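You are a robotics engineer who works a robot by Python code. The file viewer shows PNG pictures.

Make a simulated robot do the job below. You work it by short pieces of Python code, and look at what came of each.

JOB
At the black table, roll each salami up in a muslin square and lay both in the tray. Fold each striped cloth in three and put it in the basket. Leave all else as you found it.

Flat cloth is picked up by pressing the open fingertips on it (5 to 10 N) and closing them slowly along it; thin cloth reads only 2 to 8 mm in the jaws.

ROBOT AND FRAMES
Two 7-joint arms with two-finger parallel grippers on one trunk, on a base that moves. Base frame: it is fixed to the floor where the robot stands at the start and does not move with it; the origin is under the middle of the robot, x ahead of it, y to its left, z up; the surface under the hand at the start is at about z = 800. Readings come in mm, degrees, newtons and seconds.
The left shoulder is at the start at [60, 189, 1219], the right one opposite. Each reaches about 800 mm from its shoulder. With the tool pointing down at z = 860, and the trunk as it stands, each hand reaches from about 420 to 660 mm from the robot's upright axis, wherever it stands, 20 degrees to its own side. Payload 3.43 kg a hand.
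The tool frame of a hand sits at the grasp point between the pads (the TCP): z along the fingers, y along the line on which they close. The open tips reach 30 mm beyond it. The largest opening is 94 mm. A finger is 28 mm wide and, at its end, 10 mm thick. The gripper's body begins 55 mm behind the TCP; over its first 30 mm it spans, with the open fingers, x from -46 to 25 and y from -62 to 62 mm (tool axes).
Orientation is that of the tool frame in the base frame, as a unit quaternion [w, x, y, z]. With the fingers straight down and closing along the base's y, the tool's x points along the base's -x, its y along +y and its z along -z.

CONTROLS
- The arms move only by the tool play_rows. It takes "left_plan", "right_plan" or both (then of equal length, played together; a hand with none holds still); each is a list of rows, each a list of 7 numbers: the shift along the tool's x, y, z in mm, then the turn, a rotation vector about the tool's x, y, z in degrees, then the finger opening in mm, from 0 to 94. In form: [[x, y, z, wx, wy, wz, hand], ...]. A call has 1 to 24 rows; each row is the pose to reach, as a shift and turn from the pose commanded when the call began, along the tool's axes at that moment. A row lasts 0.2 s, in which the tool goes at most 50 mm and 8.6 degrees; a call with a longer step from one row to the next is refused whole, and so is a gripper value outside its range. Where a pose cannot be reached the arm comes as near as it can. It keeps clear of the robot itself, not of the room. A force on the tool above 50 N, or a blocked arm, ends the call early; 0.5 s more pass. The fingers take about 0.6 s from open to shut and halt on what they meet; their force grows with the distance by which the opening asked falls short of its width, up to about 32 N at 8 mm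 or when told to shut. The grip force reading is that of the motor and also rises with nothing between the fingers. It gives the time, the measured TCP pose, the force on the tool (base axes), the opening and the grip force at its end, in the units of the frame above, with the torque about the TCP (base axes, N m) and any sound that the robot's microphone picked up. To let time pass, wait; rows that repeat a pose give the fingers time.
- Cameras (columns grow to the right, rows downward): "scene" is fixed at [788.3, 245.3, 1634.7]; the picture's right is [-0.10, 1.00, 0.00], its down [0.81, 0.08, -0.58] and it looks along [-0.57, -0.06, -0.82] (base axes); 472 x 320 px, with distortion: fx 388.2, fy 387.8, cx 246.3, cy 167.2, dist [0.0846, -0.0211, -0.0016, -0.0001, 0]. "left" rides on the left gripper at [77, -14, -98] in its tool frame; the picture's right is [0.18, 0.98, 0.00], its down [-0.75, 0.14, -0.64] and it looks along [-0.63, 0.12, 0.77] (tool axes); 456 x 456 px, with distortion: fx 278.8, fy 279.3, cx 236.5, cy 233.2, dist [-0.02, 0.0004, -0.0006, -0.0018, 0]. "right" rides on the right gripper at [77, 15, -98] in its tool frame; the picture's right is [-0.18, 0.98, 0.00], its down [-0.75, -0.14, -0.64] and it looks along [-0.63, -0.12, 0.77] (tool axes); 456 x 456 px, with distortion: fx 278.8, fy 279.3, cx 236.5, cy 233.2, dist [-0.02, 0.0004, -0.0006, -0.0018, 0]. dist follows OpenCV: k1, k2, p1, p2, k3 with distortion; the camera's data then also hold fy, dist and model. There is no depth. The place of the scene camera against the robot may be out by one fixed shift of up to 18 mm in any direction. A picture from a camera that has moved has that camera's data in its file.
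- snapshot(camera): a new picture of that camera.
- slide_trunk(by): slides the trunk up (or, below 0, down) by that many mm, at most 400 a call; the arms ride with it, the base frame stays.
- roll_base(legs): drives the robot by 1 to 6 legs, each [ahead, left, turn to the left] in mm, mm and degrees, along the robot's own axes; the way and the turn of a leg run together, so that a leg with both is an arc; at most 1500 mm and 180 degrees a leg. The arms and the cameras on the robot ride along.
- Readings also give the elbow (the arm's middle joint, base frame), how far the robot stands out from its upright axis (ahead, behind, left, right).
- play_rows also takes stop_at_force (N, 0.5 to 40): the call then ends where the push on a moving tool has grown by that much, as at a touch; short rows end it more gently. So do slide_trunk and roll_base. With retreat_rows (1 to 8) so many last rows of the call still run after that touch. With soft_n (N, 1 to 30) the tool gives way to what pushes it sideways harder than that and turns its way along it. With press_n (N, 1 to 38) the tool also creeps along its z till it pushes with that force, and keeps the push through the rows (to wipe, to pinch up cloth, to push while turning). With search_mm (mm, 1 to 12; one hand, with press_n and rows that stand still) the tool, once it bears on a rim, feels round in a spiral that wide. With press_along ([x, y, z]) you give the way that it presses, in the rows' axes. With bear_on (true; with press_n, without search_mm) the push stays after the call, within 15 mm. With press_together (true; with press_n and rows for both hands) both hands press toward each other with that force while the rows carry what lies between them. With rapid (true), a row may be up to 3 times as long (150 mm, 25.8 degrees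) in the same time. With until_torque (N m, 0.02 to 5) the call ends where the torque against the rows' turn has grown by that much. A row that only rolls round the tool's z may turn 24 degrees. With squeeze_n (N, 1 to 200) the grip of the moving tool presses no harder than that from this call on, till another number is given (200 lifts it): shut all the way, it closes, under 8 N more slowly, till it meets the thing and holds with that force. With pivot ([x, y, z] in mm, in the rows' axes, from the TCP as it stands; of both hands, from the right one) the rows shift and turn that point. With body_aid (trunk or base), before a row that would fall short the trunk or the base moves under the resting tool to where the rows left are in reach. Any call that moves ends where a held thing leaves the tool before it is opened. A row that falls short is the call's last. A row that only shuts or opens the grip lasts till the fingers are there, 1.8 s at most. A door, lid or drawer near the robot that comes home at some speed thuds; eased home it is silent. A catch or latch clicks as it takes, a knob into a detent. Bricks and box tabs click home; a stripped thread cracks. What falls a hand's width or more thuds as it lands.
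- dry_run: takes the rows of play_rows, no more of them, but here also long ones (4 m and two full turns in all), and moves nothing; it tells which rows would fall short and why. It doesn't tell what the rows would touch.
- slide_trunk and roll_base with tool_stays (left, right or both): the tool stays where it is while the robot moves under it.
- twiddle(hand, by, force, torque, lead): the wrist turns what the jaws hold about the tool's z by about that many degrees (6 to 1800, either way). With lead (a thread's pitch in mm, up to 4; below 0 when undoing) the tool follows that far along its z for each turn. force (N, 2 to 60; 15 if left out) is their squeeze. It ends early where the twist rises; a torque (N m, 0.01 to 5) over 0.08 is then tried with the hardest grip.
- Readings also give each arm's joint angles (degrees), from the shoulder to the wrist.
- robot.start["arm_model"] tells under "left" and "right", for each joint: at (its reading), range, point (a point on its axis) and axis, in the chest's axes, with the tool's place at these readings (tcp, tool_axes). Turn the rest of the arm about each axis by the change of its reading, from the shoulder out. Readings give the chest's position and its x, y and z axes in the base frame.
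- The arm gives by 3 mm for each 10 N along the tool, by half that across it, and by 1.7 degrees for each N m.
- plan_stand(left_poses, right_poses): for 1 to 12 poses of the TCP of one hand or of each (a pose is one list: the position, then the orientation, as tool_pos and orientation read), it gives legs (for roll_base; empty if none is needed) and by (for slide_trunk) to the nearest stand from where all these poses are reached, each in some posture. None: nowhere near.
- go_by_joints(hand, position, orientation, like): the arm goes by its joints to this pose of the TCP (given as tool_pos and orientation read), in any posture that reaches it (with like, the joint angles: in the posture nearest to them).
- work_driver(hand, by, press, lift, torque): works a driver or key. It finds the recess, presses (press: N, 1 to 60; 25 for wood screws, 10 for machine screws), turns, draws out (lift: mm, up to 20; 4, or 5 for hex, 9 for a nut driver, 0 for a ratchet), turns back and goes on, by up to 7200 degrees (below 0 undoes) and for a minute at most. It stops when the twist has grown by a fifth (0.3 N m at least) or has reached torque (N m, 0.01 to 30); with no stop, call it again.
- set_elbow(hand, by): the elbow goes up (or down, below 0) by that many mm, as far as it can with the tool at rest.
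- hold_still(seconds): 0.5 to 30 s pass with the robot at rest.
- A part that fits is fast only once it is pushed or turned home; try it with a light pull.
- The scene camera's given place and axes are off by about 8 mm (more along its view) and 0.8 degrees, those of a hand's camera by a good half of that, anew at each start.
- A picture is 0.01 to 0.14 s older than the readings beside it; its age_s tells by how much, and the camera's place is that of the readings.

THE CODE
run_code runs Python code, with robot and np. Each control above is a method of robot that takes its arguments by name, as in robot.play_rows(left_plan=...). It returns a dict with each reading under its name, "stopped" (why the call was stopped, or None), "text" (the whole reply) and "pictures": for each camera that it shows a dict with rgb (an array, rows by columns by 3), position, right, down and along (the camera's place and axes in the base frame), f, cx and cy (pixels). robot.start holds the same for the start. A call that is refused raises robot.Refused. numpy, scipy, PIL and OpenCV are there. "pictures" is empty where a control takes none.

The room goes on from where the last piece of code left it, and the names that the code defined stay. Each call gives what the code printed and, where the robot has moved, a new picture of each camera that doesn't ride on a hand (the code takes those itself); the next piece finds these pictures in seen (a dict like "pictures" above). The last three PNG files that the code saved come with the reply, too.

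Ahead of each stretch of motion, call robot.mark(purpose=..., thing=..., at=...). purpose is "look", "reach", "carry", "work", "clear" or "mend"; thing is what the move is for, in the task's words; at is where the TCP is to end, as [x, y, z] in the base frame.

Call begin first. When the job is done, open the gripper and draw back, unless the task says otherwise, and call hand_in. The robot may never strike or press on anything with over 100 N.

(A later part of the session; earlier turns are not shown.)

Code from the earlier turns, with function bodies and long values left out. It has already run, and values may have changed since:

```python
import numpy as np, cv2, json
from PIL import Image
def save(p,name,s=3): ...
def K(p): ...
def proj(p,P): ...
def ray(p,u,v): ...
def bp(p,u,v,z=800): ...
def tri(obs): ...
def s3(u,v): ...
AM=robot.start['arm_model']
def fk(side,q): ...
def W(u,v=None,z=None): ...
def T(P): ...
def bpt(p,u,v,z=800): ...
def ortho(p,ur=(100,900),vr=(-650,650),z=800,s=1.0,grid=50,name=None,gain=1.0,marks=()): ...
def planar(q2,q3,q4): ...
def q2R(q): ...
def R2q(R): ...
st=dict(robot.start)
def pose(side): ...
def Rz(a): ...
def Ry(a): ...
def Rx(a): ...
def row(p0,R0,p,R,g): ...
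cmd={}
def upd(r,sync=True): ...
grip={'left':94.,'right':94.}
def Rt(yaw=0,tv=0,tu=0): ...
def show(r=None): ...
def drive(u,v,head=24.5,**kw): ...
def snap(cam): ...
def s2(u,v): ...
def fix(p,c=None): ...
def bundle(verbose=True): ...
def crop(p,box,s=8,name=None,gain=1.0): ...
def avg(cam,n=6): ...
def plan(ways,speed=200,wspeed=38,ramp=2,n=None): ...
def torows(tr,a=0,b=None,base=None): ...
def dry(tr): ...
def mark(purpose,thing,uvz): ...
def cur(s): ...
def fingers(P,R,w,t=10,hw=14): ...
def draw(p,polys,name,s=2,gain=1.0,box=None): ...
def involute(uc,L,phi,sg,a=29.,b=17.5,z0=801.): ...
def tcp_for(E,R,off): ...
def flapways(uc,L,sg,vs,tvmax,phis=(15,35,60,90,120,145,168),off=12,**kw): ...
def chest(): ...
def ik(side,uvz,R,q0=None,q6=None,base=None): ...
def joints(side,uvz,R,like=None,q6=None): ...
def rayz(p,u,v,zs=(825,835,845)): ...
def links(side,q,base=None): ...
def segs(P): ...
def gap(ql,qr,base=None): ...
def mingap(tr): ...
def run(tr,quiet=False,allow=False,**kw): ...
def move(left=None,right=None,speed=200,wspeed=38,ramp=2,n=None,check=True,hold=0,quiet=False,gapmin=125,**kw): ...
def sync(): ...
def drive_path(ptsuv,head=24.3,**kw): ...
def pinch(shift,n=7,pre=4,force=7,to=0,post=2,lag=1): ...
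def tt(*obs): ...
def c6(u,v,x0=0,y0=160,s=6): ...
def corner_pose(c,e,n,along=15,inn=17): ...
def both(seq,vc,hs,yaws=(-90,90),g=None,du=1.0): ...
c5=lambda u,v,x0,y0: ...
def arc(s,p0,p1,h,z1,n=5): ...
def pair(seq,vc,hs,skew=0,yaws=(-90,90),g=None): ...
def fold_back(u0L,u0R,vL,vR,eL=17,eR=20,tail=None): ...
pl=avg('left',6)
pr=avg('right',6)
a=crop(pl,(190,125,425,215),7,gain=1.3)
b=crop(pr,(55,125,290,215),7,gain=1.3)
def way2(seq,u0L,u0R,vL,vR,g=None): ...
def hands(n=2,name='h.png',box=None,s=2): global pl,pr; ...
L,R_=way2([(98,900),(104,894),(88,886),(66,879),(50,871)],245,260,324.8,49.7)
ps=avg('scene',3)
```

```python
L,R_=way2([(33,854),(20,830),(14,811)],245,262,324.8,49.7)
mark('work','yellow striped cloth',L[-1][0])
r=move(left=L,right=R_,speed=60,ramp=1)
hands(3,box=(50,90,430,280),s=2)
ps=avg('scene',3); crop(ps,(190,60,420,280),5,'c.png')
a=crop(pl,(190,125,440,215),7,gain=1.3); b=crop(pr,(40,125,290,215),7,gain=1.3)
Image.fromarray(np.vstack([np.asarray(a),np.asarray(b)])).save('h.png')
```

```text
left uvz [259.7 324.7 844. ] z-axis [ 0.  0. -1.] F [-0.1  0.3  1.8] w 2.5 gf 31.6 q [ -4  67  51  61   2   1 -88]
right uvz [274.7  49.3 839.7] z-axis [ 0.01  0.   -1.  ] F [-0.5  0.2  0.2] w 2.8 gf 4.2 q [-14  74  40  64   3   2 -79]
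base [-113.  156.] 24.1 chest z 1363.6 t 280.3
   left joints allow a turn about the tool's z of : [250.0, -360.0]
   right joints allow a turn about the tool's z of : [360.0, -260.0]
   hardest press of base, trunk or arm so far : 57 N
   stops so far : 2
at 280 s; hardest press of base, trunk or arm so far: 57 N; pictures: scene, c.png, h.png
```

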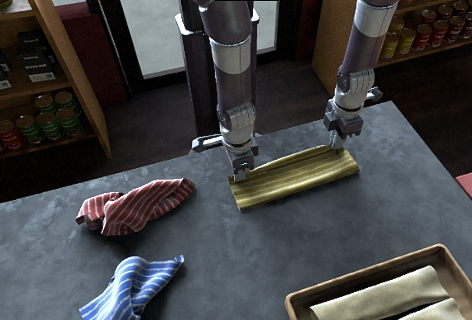

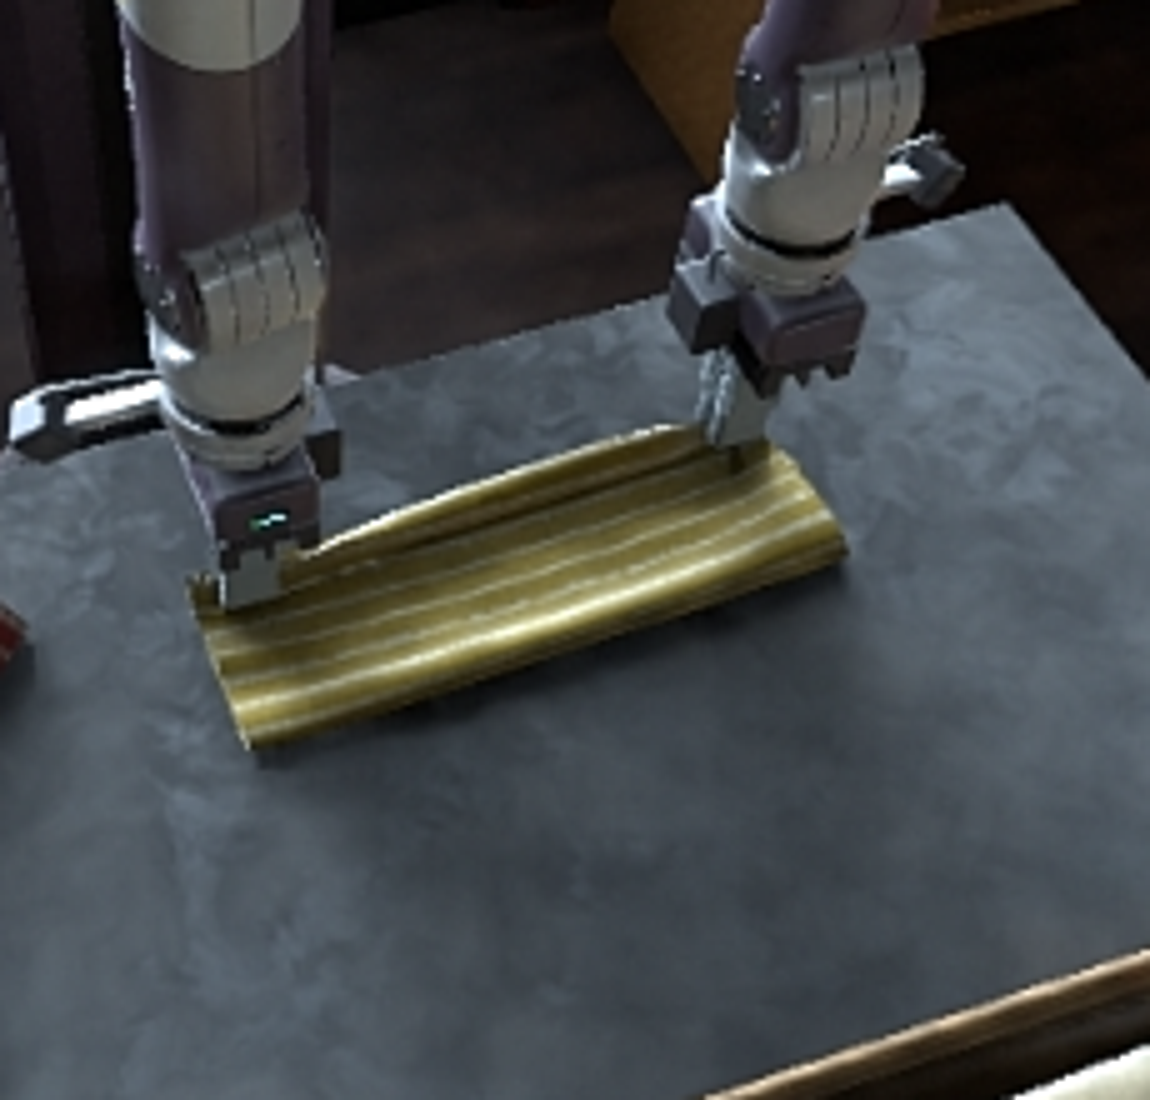

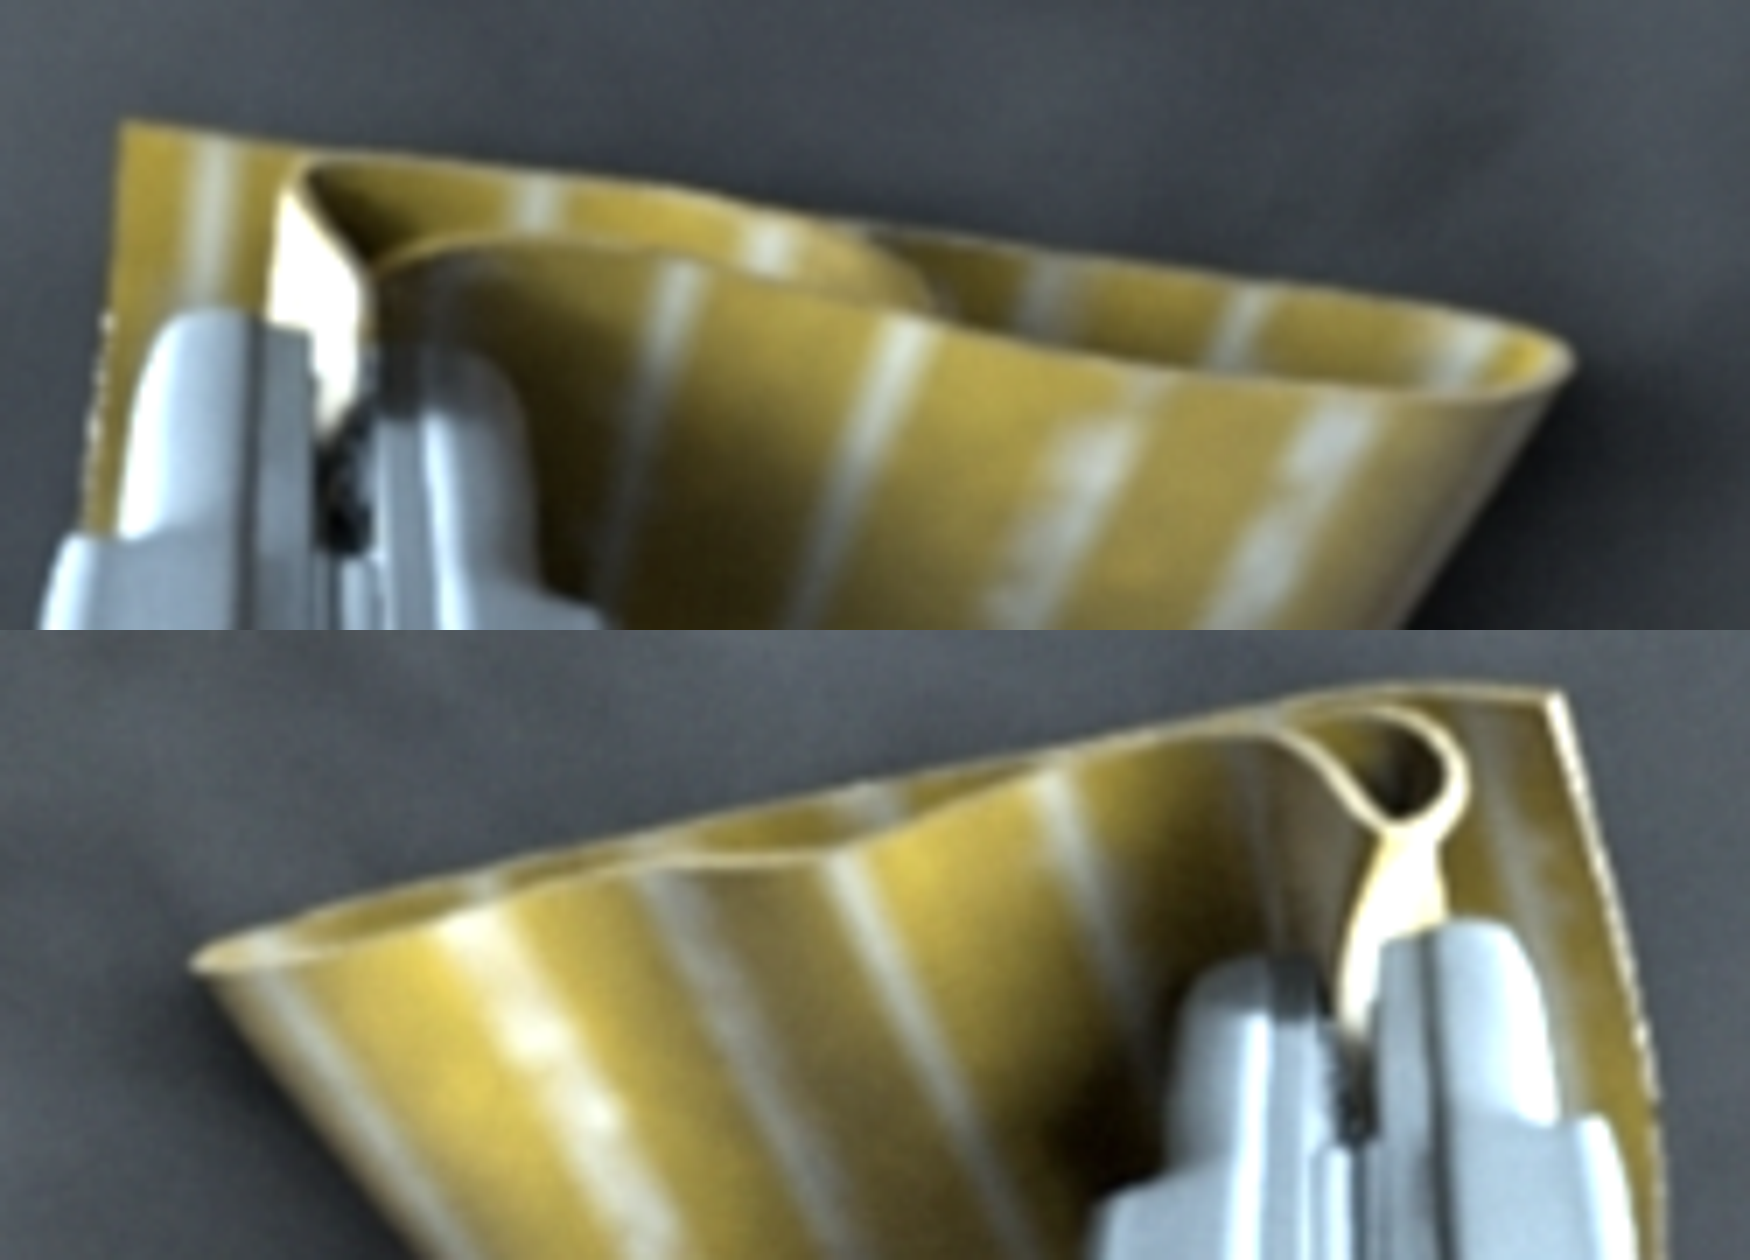

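```python
L,R_=way2([(6,814,16),(-3,817,32),(-18,822,42),(-20,850,48)],245,262,324.8,49.7)
L+= [((270,318,915),Rt(-45),50),((299,314,915),Rt(0),50)]
R_+=[((285,58,911),Rt(45),50),((313,62,911),Rt(0),50)]
mark('clear','yellow striped cloth',L[3][0])
r=move(left=L[:4],right=R_[:4],speed=50,ramp=1,quiet=True)
mark('reach','yellow striped cloth',L[-1][0])
r=move(left=L[4:],right=R_[4:],speed=120)
hands(3)
ps=avg('scene',3); crop(ps,(190,60,420,280),5,'c.png')
a=ortho(fix(pl),(200,420),(160,400),808,3,25); b=ortho(fix(pr),(200,420),(-20,220),804,3,25)
Image.fromarray(np.hstack([a,b])).save('o_h.png')
```

```text
left uvz [298.9 314.  915.3] z-axis [ 0.  0. -1.] F [-0.4  0.3  0.4] w 49.6 gf 0.1 q [-5 51 70 42 -1 16  5]
right uvz [311.6  61.6 911.6] z-axis [ 0.  0. -1.] F [-0.4  0.5 -0.2] w 49.9 gf 0.0 q [-15  90 -12  99   3   3  12]
base [-113.  156.] 24.1 chest z 1384.7 t 285.5
   left joints allow a turn about the tool's z of : [170.0, -160.0]
   right joints allow a turn about the tool's z of : [160.0, -190.0]
   hardest press of base, trunk or arm so far : 57 N
   stops so far : 2
at 285 s; hardest press of base, trunk or arm so far: 57 N; pictures: scene, h.png, c.png, o_h.png
```

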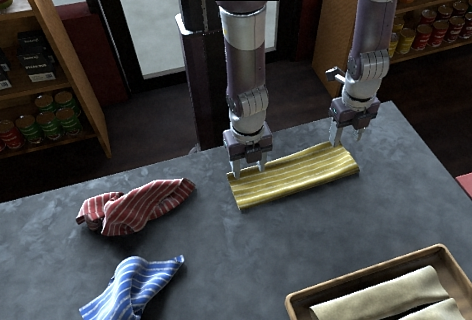

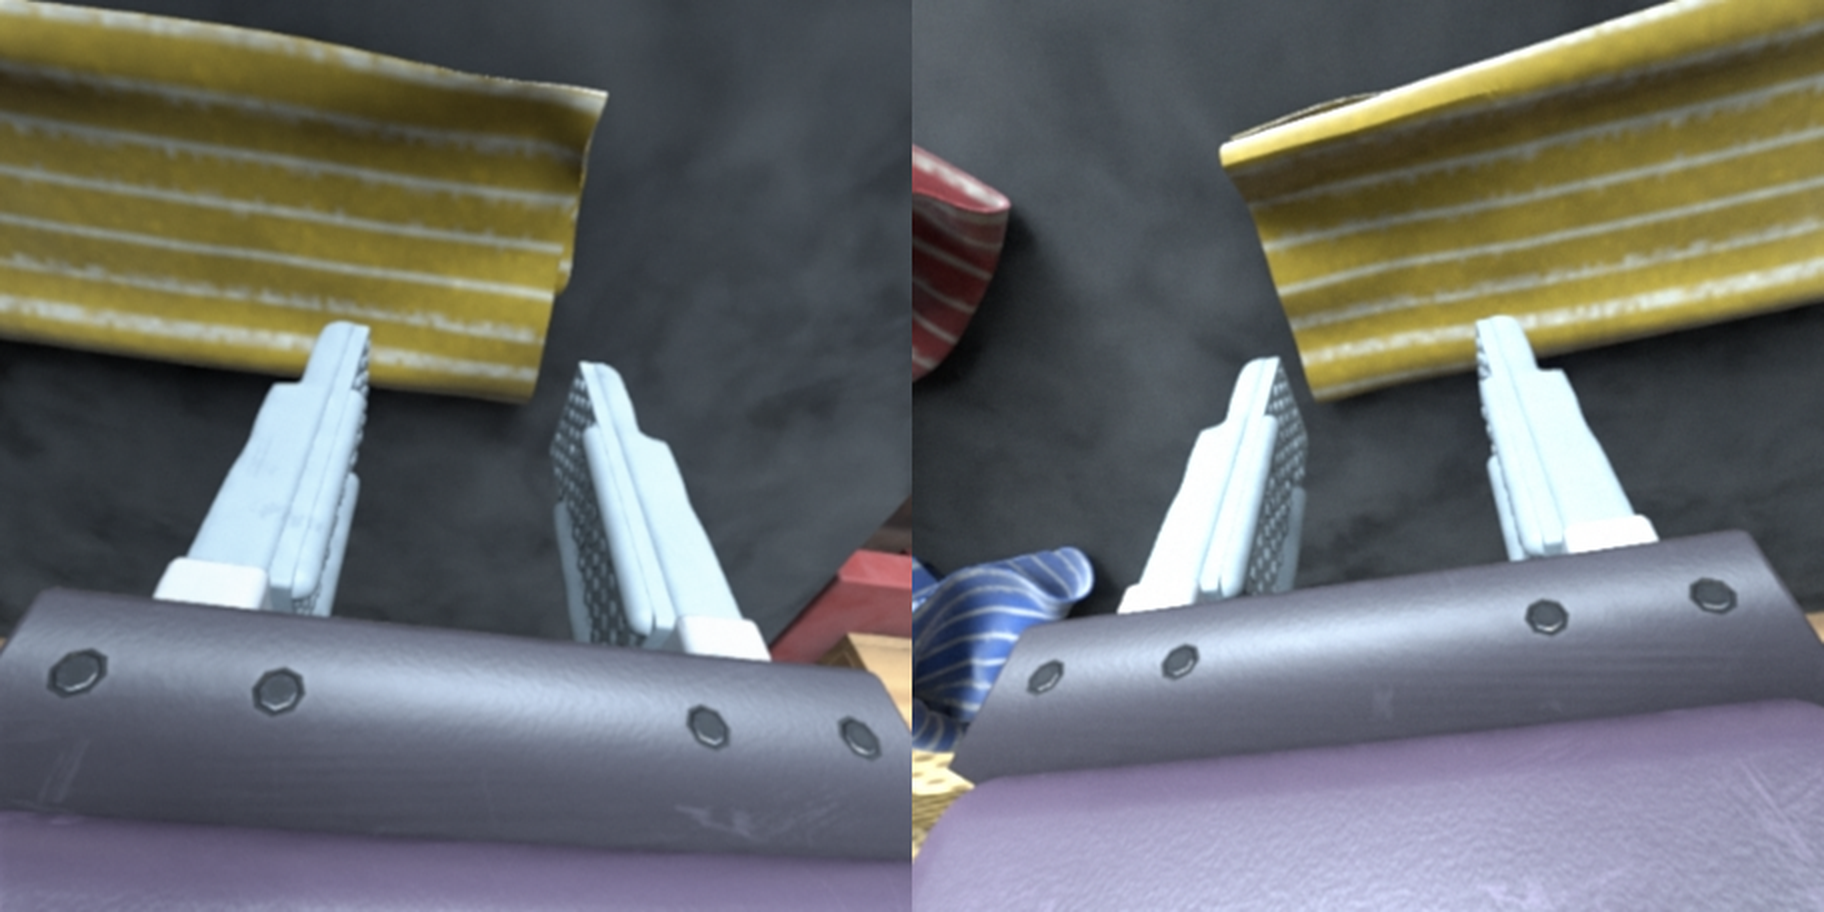

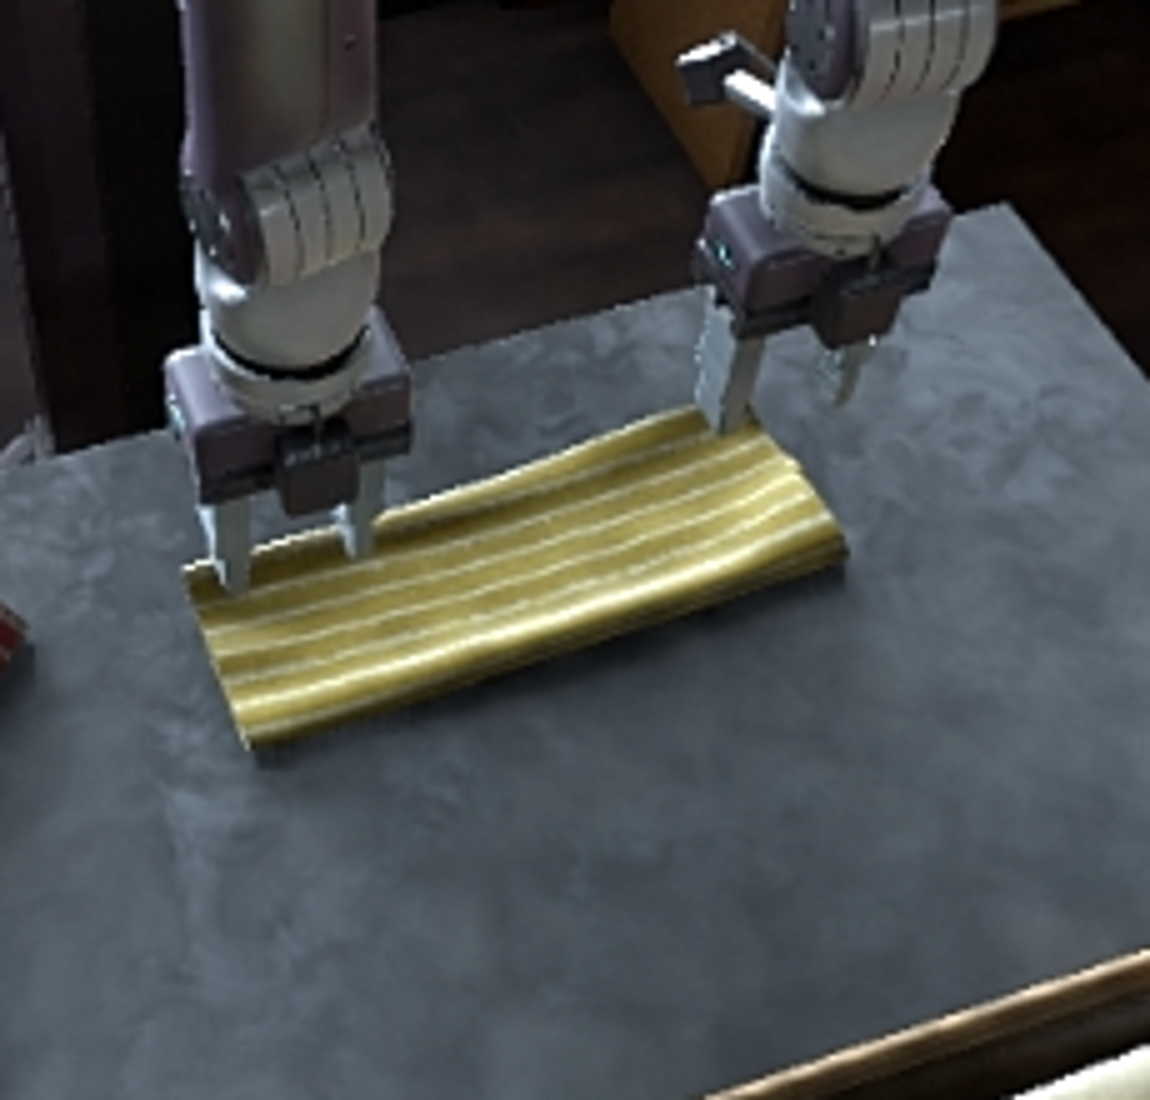

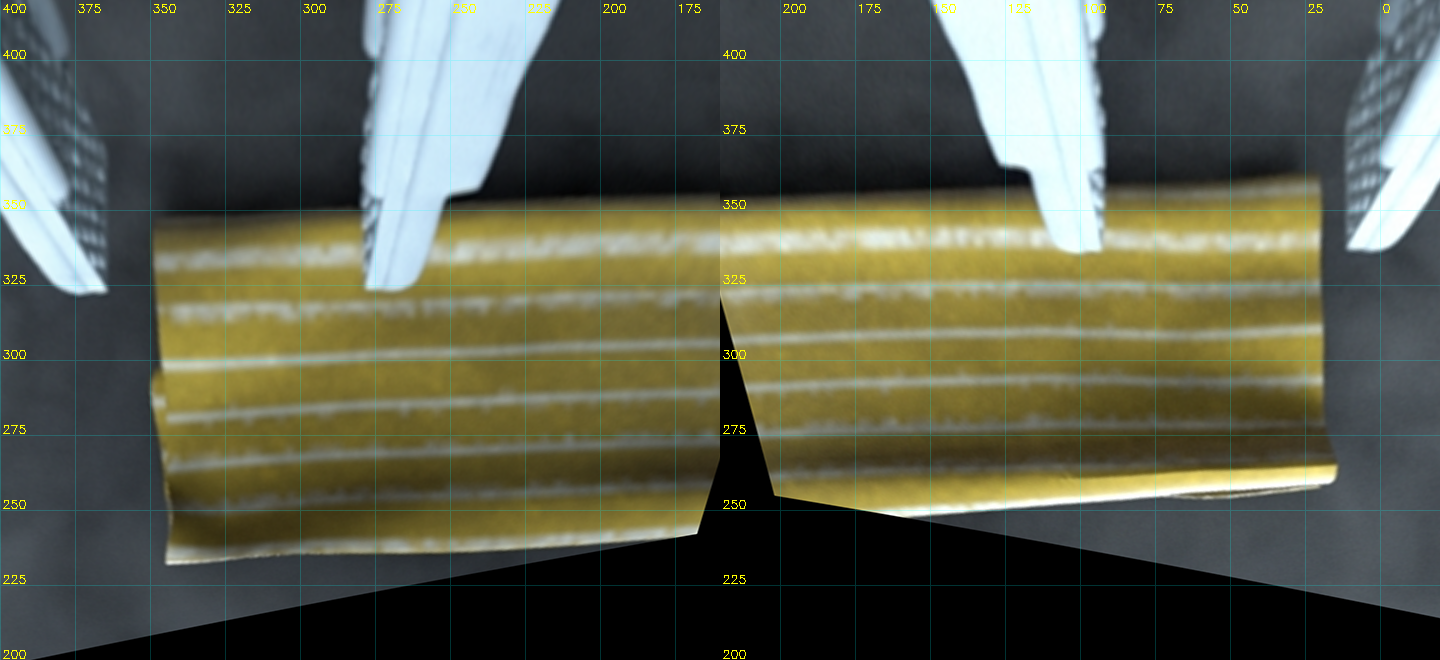

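```python
def pinch2(shift,n=8,pre=4,force=8,gend=9,post=3,lag=0.7):
    tr={}
    for s,d in shift.items():
        p,R=cmd[s]; g0=grip[s]; d=W(np.array(d,float))
        tr[s]=[(p,R,g0)]*pre+[(p+d*np.clip((i+1-lag)/n,0,1),R,g0+(gend-g0)*(i+1)/n if i<n else 0.) for i in range(n+post)]
    g,q=mingap(tr); print('gap',g.min())
    if g.min()<120: raise RuntimeError('arms too near')
    r=run(tr,press_n=force,squeeze_n=200)
    for s in shift:
        p,R=pose(s); cmd[s]=(p+R[:,2]*force*0.3,R)
    return r
q={s:ik(s,p,Rt(2),st[s+'_joint angles'])[0] for s,p in(('left',(293,288,842)),('right',(306,79,836)))}
print(gap(q['left'],q['right']),q)
mark('reach','yellow striped cloth',(292,309,847))
r=move(left=[((293,309.5,875),Rt(2),50),((292,309,847),Rt(2),50)],right=[((308,58.5,870),Rt(2),50),((307,58,841),Rt(2),50)],speed=110)
r=pinch2({'left':(0.7,-20,0),'right':(-0.7,20,0)},n=9,pre=5,force=9)
hands(2)
ps=avg('scene',3); crop(ps,(190,60,420,280),5,'c.png')
```

```text
(np.float64(209.5), array([293., 288., 977.]), array([306.,  79., 981.])) {'left': array([-9.06409891, 72.14153005, 61.04207858, 31.84953036,  0.21065532,
       14.86967518, 10.6733807 ]), 'right': array([-17.82750095, 104.15691569, -12.75129566,  83.06316943,
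        -0.99047815,   5.45861926,  17.0137341 ])}
left uvz [292.2 309.7 847.4] z-axis [ 0. -0. -1.] F [-0.2  0.4  0.3] w 49.6 gf 0.0 q [-6 70 63 33  0 14  8]
right uvz [305.2  57.3 841.1] z-axis [ 0.  0. -1.] F [-0.6  0.6  0.2] w 49.9 gf 0.0 q [-14 102 -11  86  -1   3  14]
base [-113.  156.] 24.1 chest z 1384.8 t 287.1
   left joints allow a turn about the tool's z of : [180.0, -160.0]
   right joints allow a turn about the tool's z of : [160.0, -190.0]
   hardest press of base, trunk or arm so far : 57 N
   stops so far : 2
gap 211.5
left uvz [293.6 289.3 834. ] z-axis [ 0.01  0.   -1.  ] F [-0.6  2.4  8.4] w 10.2 gf 30.9 q [-9 75 60 31 -1 14 12]
right uvz [305.4  76.9 830.5] z-axis [ 0.01  0.   -1.  ] F [-0.3 -1.6  8.3] w 10.2 gf 30.3 q [-17 104 -11  81  -1   5  17]
base [-113.  156.] 24.1 chest z 1384.9 t 291.2
   left_mean force : [-1.55, 2.22, 8.61]
   right_mean force : [0.4, -1.85, 8.74]
   left joints allow a turn about the tool's z of : [180.0, -160.0]
   right joints allow a turn about the tool's z of : [160.0, -190.0]
   hardest press of base, trunk or arm so far : 57 N
   stops so far : 2
at 291 s; hardest press of base, trunk or arm so far: 57 N; pictures: scene, h.png, c.png
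```

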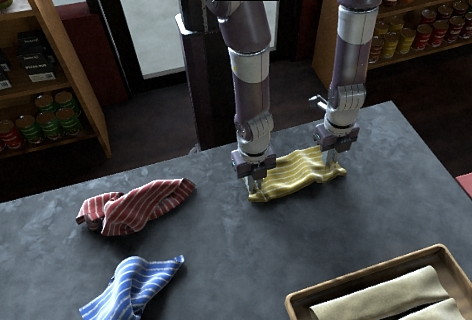

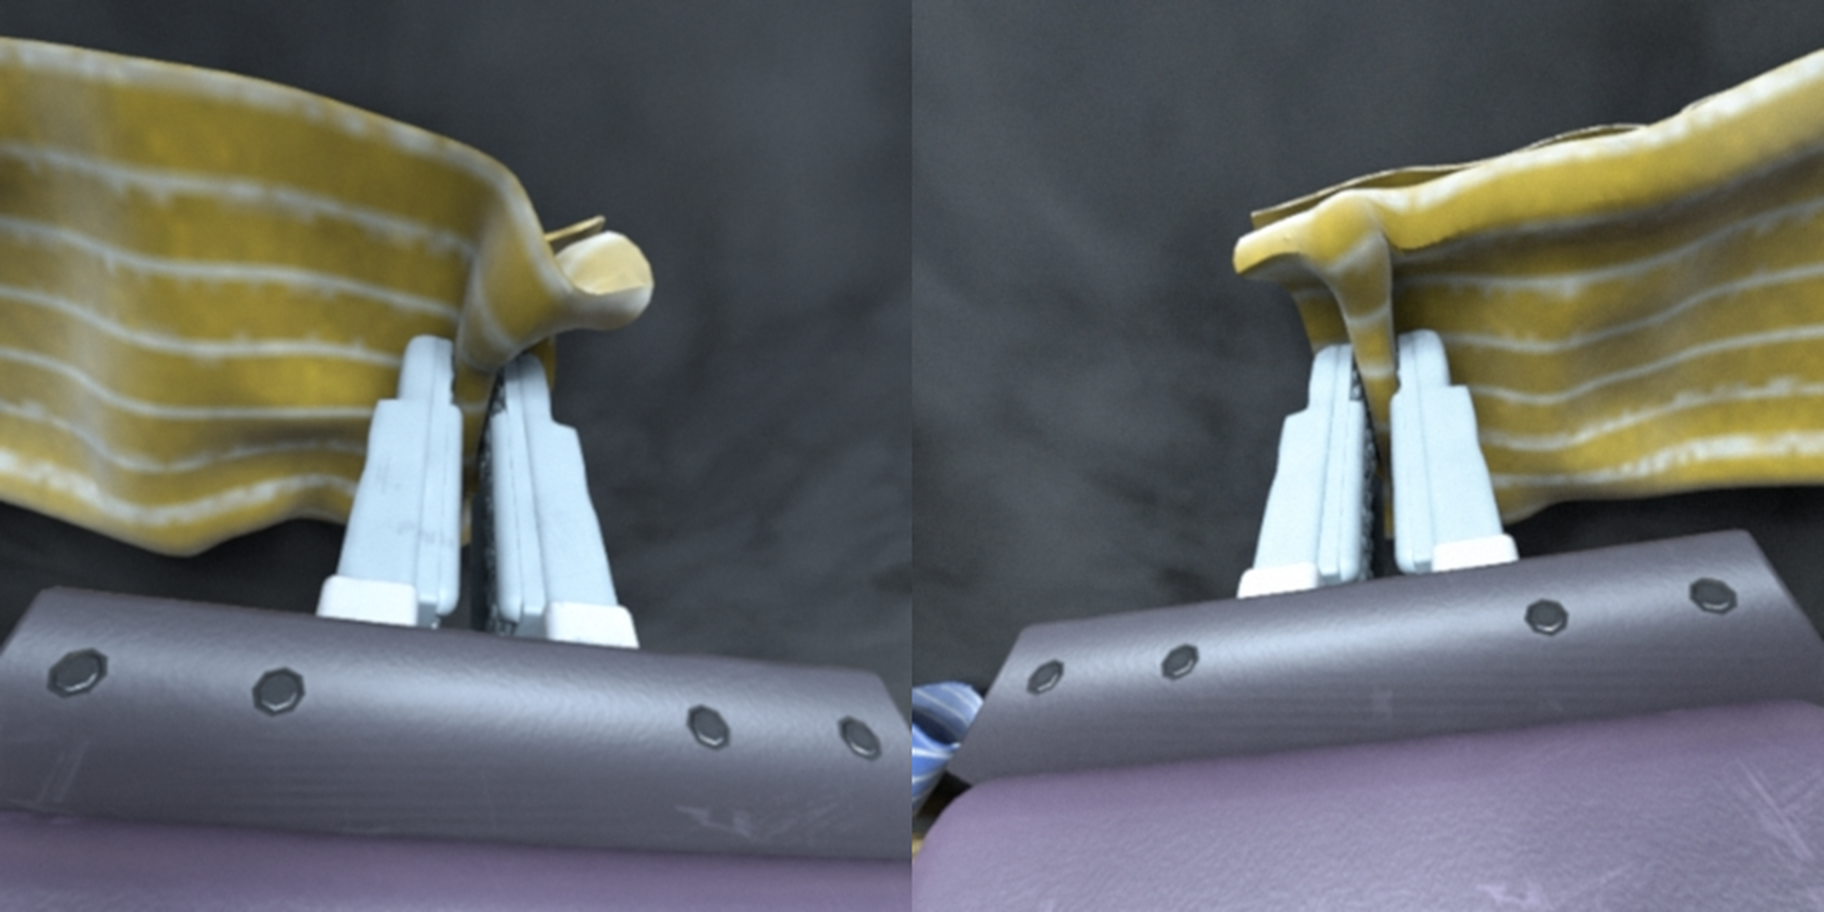

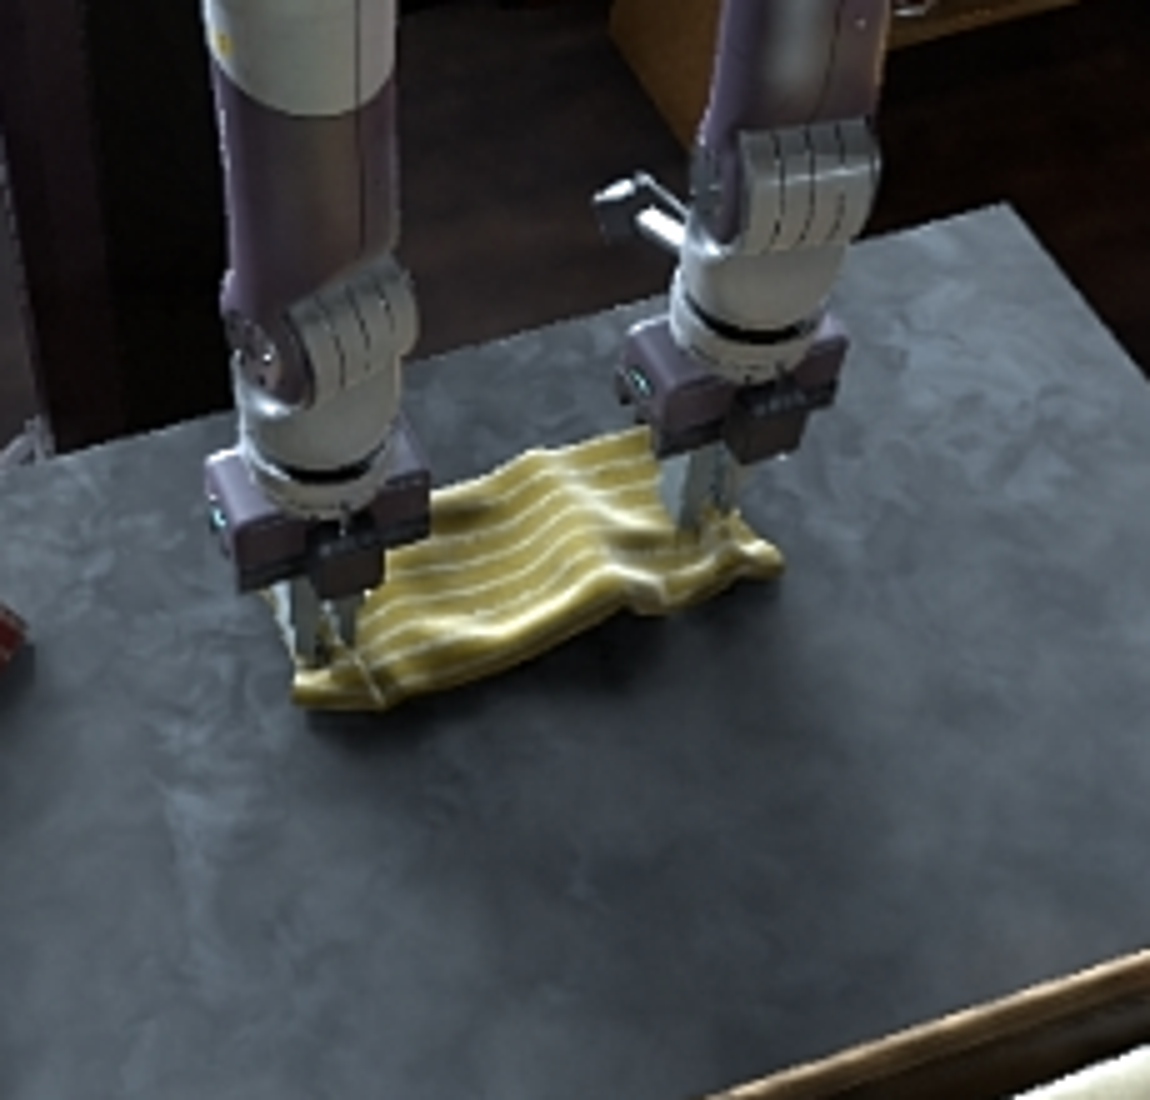

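```python
mark('carry','yellow striped cloth',(330,292,962))
r=move(left=[((294,291,865),Rt(2),None),((310,293,920),Rt(1),None),((338,293,964),Rt(0),None)],right=[((305,75,861),Rt(2),None),((318,73.5,916),Rt(1),None),((342,73.5,960),Rt(0),None)],speed=100,hold=1)
hands(2)
ps=avg('scene',3); crop(ps,(190,60,420,280),5,'c.png')
print(robot.plan_stand(left_poses=[[*map(float,W(np.array([700,-250,838.]))),*map(float,R2q(Rt(0)))]],right_poses=[[*map(float,W(np.array([704,-470,834.]))),*map(float,R2q(Rt(0)))]])['text'])
```

```text
left uvz [338.  292.5 963.5] z-axis [-0.01  0.   -1.  ] F [-0.5  0.6  0.2] w 10.2 gf 29.9 q [-8 47 64 46  0 24  8]
right uvz [342.   74.1 959.2] z-axis [-0.01 -0.   -1.  ] F [-0.6  0.5 -0.5] w 10.2 gf 30.4 q [-15  82 -11  97   0  11  15]
base [-113.  156.] 24.1 chest z 1385.0 t 293.9
   left joints allow a turn about the tool's z of : [180.0, -160.0]
   right joints allow a turn about the tool's z of : [160.0, -190.0]
   hardest press of base, trunk or arm so far : 57 N
   stops so far : 2
legs: [[300.0, -450.0, 0.0]]
by: -300.0
at 297 s; hardest press of base, trunk or arm so far: 57 N; pictures: scene, h.png, c.png
```

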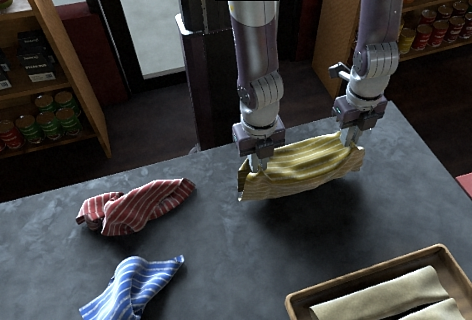

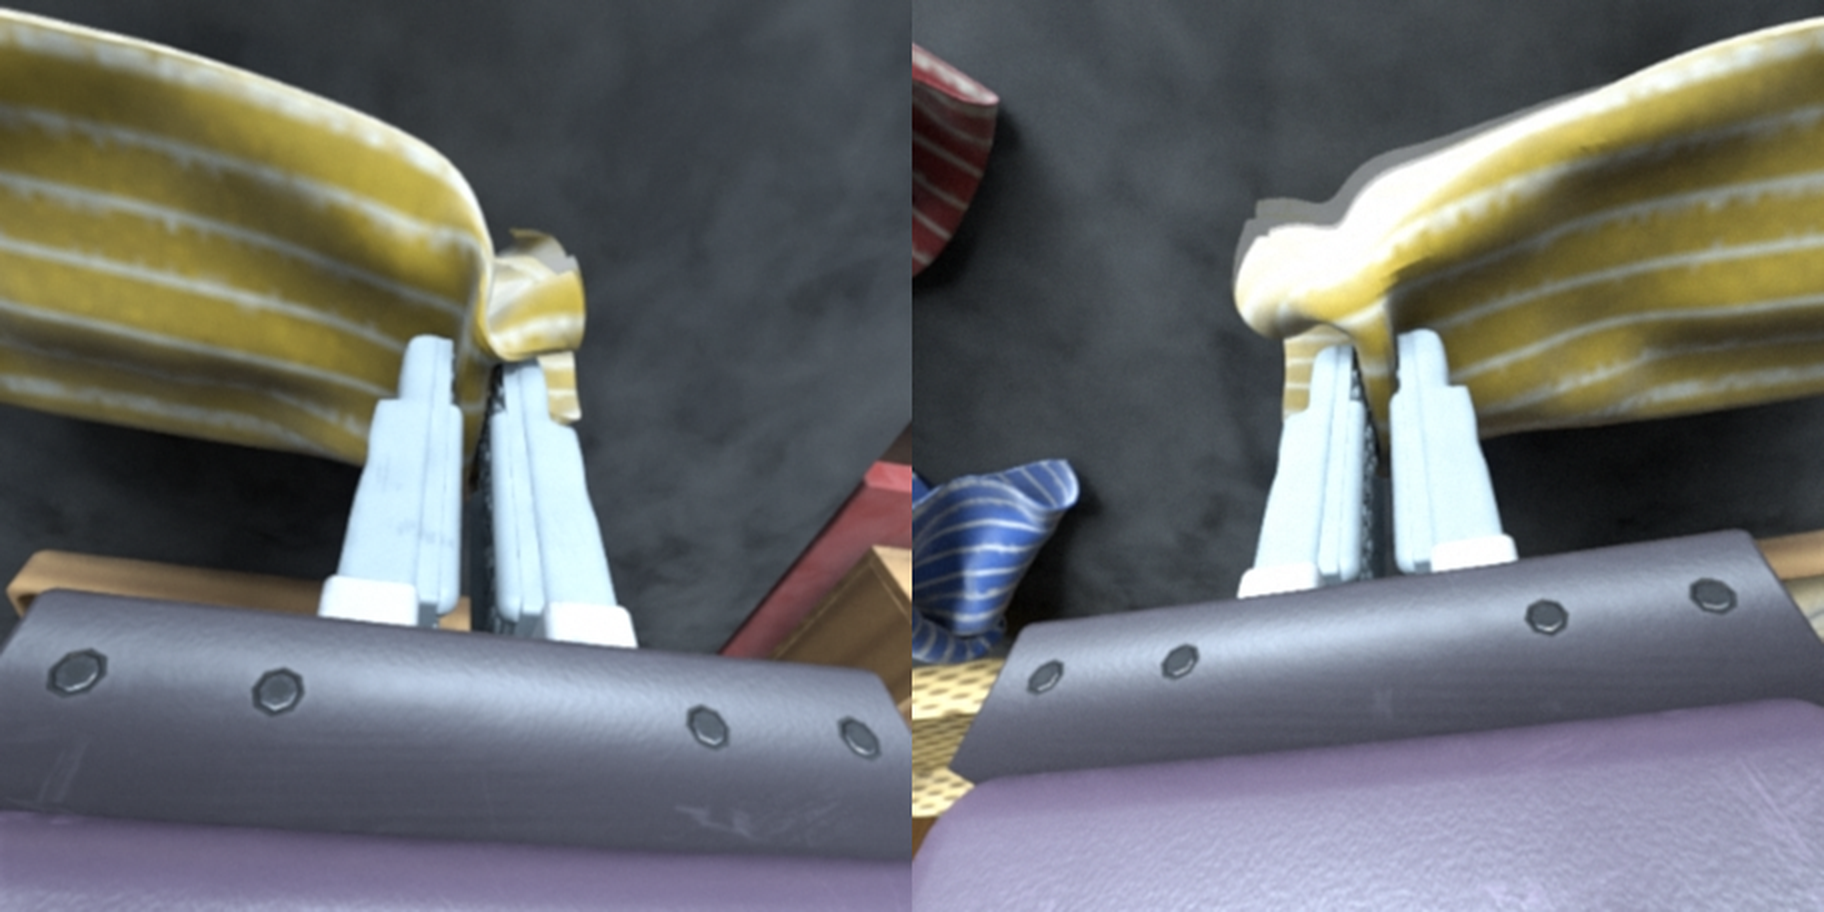

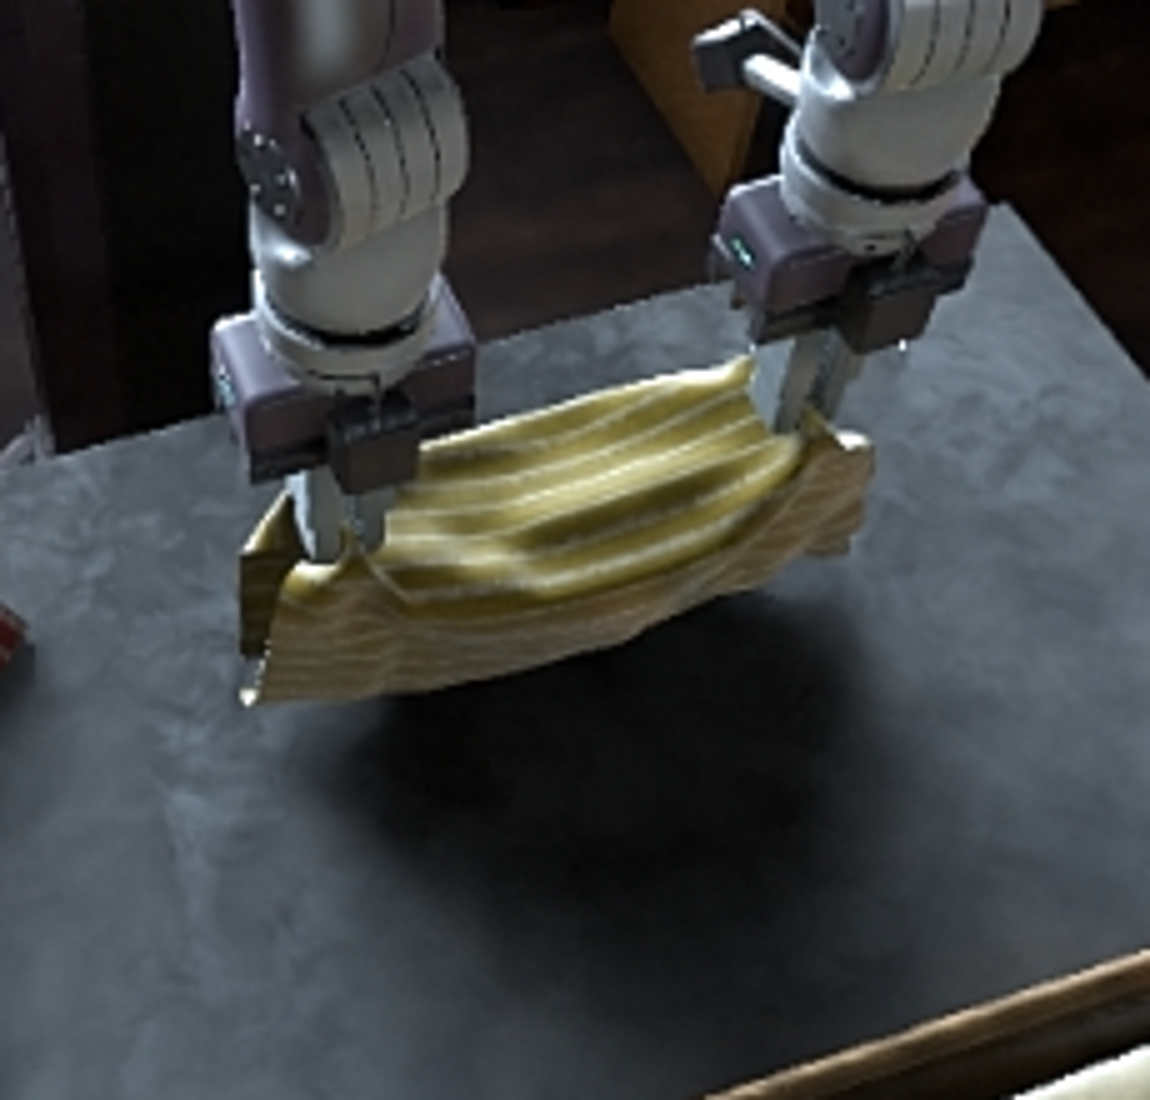

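```python
c,A=chest(); print(T(c),A.round(3))
def base_at(u,v,cz):
    c,A=chest(); x,y,h=st['robot x, y, heading']; d=W(u,v,0)-np.array([x,y,0]); c2=c+d; c2[2]=cz; return c2,A
for cz in (1260,1215,1150,1100):
    for z in (835,880,925,1060,1110):
        out=[]
        for s,v,yw in(('left',-223,-90),('right',-497,90)):
            um=None
            for u in range(620,830,10):
                q,e=ik(s,(u,v,z),Rt(yw),[-10,60,10,60,0,40,-80],base=base_at(130,-290,cz))
                if e<1.5: um=(u,int(q[5]))
            out.append(um)
        print(cz,z,out)
print(AM['left']['range'])
```

```text
[-107.52600254  153.83445251 1385.        ] [[ 0.912 -0.41   0.002]
 [ 0.41   0.912  0.001]
 [-0.002 -0.     1.   ]]
1260 835 [(730, 54), (740, 52)]
1260 880 [(740, 54), (750, 53)]
1260 925 [(740, 53), (760, 54)]
1260 1060 [(720, 54), (730, 54)]
1260 1110 [(690, 54), (700, 54)]
1215 835 [(740, 54), (750, 53)]
1215 880 [(740, 53), (760, 54)]
1215 925 [(740, 54), (750, 54)]
1215 1060 [(690, 54), (710, 54)]
1215 1110 [(650, 54), (670, 54)]
1150 835 [(740, 54), (760, 54)]
1150 880 [(740, 54), (750, 54)]
1150 925 [(730, 54), (740, 54)]
1150 1060 [(630, 54), (650, 54)]
1150 1110 [None, None]
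1100 835 [(740, 54), (750, 54)]
1100 880 [(720, 54), (740, 54)]
1100 925 [(700, 54), (720, 54)]
1100 1060 [None, None]
1100 1110 [None, None]
[[-129.0, 129.0], [-18.0, 155.0], [-26.0, 95.0], [2.0, 147.0], [-164.0, 164.0], [-115.0, 55.0], [-172.0, 172.0]]
at 297 s; hardest press of base, trunk or arm so far: 57 N; pictures: none, as the robot has not moved
```

```python
mark('mend','yellow striped cloth',(338,292,963))
r=upd(robot.slide_trunk(by=-80,tool_stays='both')); show(r)
seq=[(300,935),(272,930),(290,908),(335,862),(380,822),(412,808)]
L=[((u-2,293,z+32),Rt(0),None) for u,z in seq]; R_=[((u+2,73.5,z+28),Rt(0),None) for u,z in seq]
mark('mend','yellow striped cloth',L[-1][0])
r=move(left=L,right=R_,speed=110)
hands(2)
ps=avg('scene',3); crop(ps,(190,70,420,290),5,'c.png')
```

```text
left uvz [337.6 292.8 963.3] z-axis [-0.01  0.   -1.  ] F [-0.3  0.6  0. ] w 10.2 gf 30.3 q [-8 29 68 54  0 29  7]
right uvz [342.1  73.9 959.6] z-axis [-0. -0. -1.] F [-0.6  0.5  0. ] w 10.2 gf 30.3 q [-15  69 -12 107   0  15  15]
base [-113.  156.] 24.1 chest z 1305.4 t 298.6
   hardest press of base, trunk or arm so far : 57 N
   stops so far : 2
left uvz [410.9 293.2 840.2] z-axis [ 0.  0. -1.] F [-0.1  0.4  0.6] w 10.2 gf 29.5 q [-6 73 44 28  0 35  6]
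right uvz [413.5  73.9 836.2] z-axis [ 0. -0. -1.] F [-0.1  0.2  0.2] w 10.2 gf 30.1 q [-13  97 -13  69   0  27  14]
base [-113.  156.] 24.1 chest z 1305.4 t 302.2
   left joints allow a turn about the tool's z of : [170.0, -160.0]
   right joints allow a turn about the tool's z of : [160.0, -180.0]
   hardest press of base, trunk or arm so far : 57 N
   stops so far : 2
at 302 s; hardest press of base, trunk or arm so far: 57 N; pictures: scene, h.png, c.png
```

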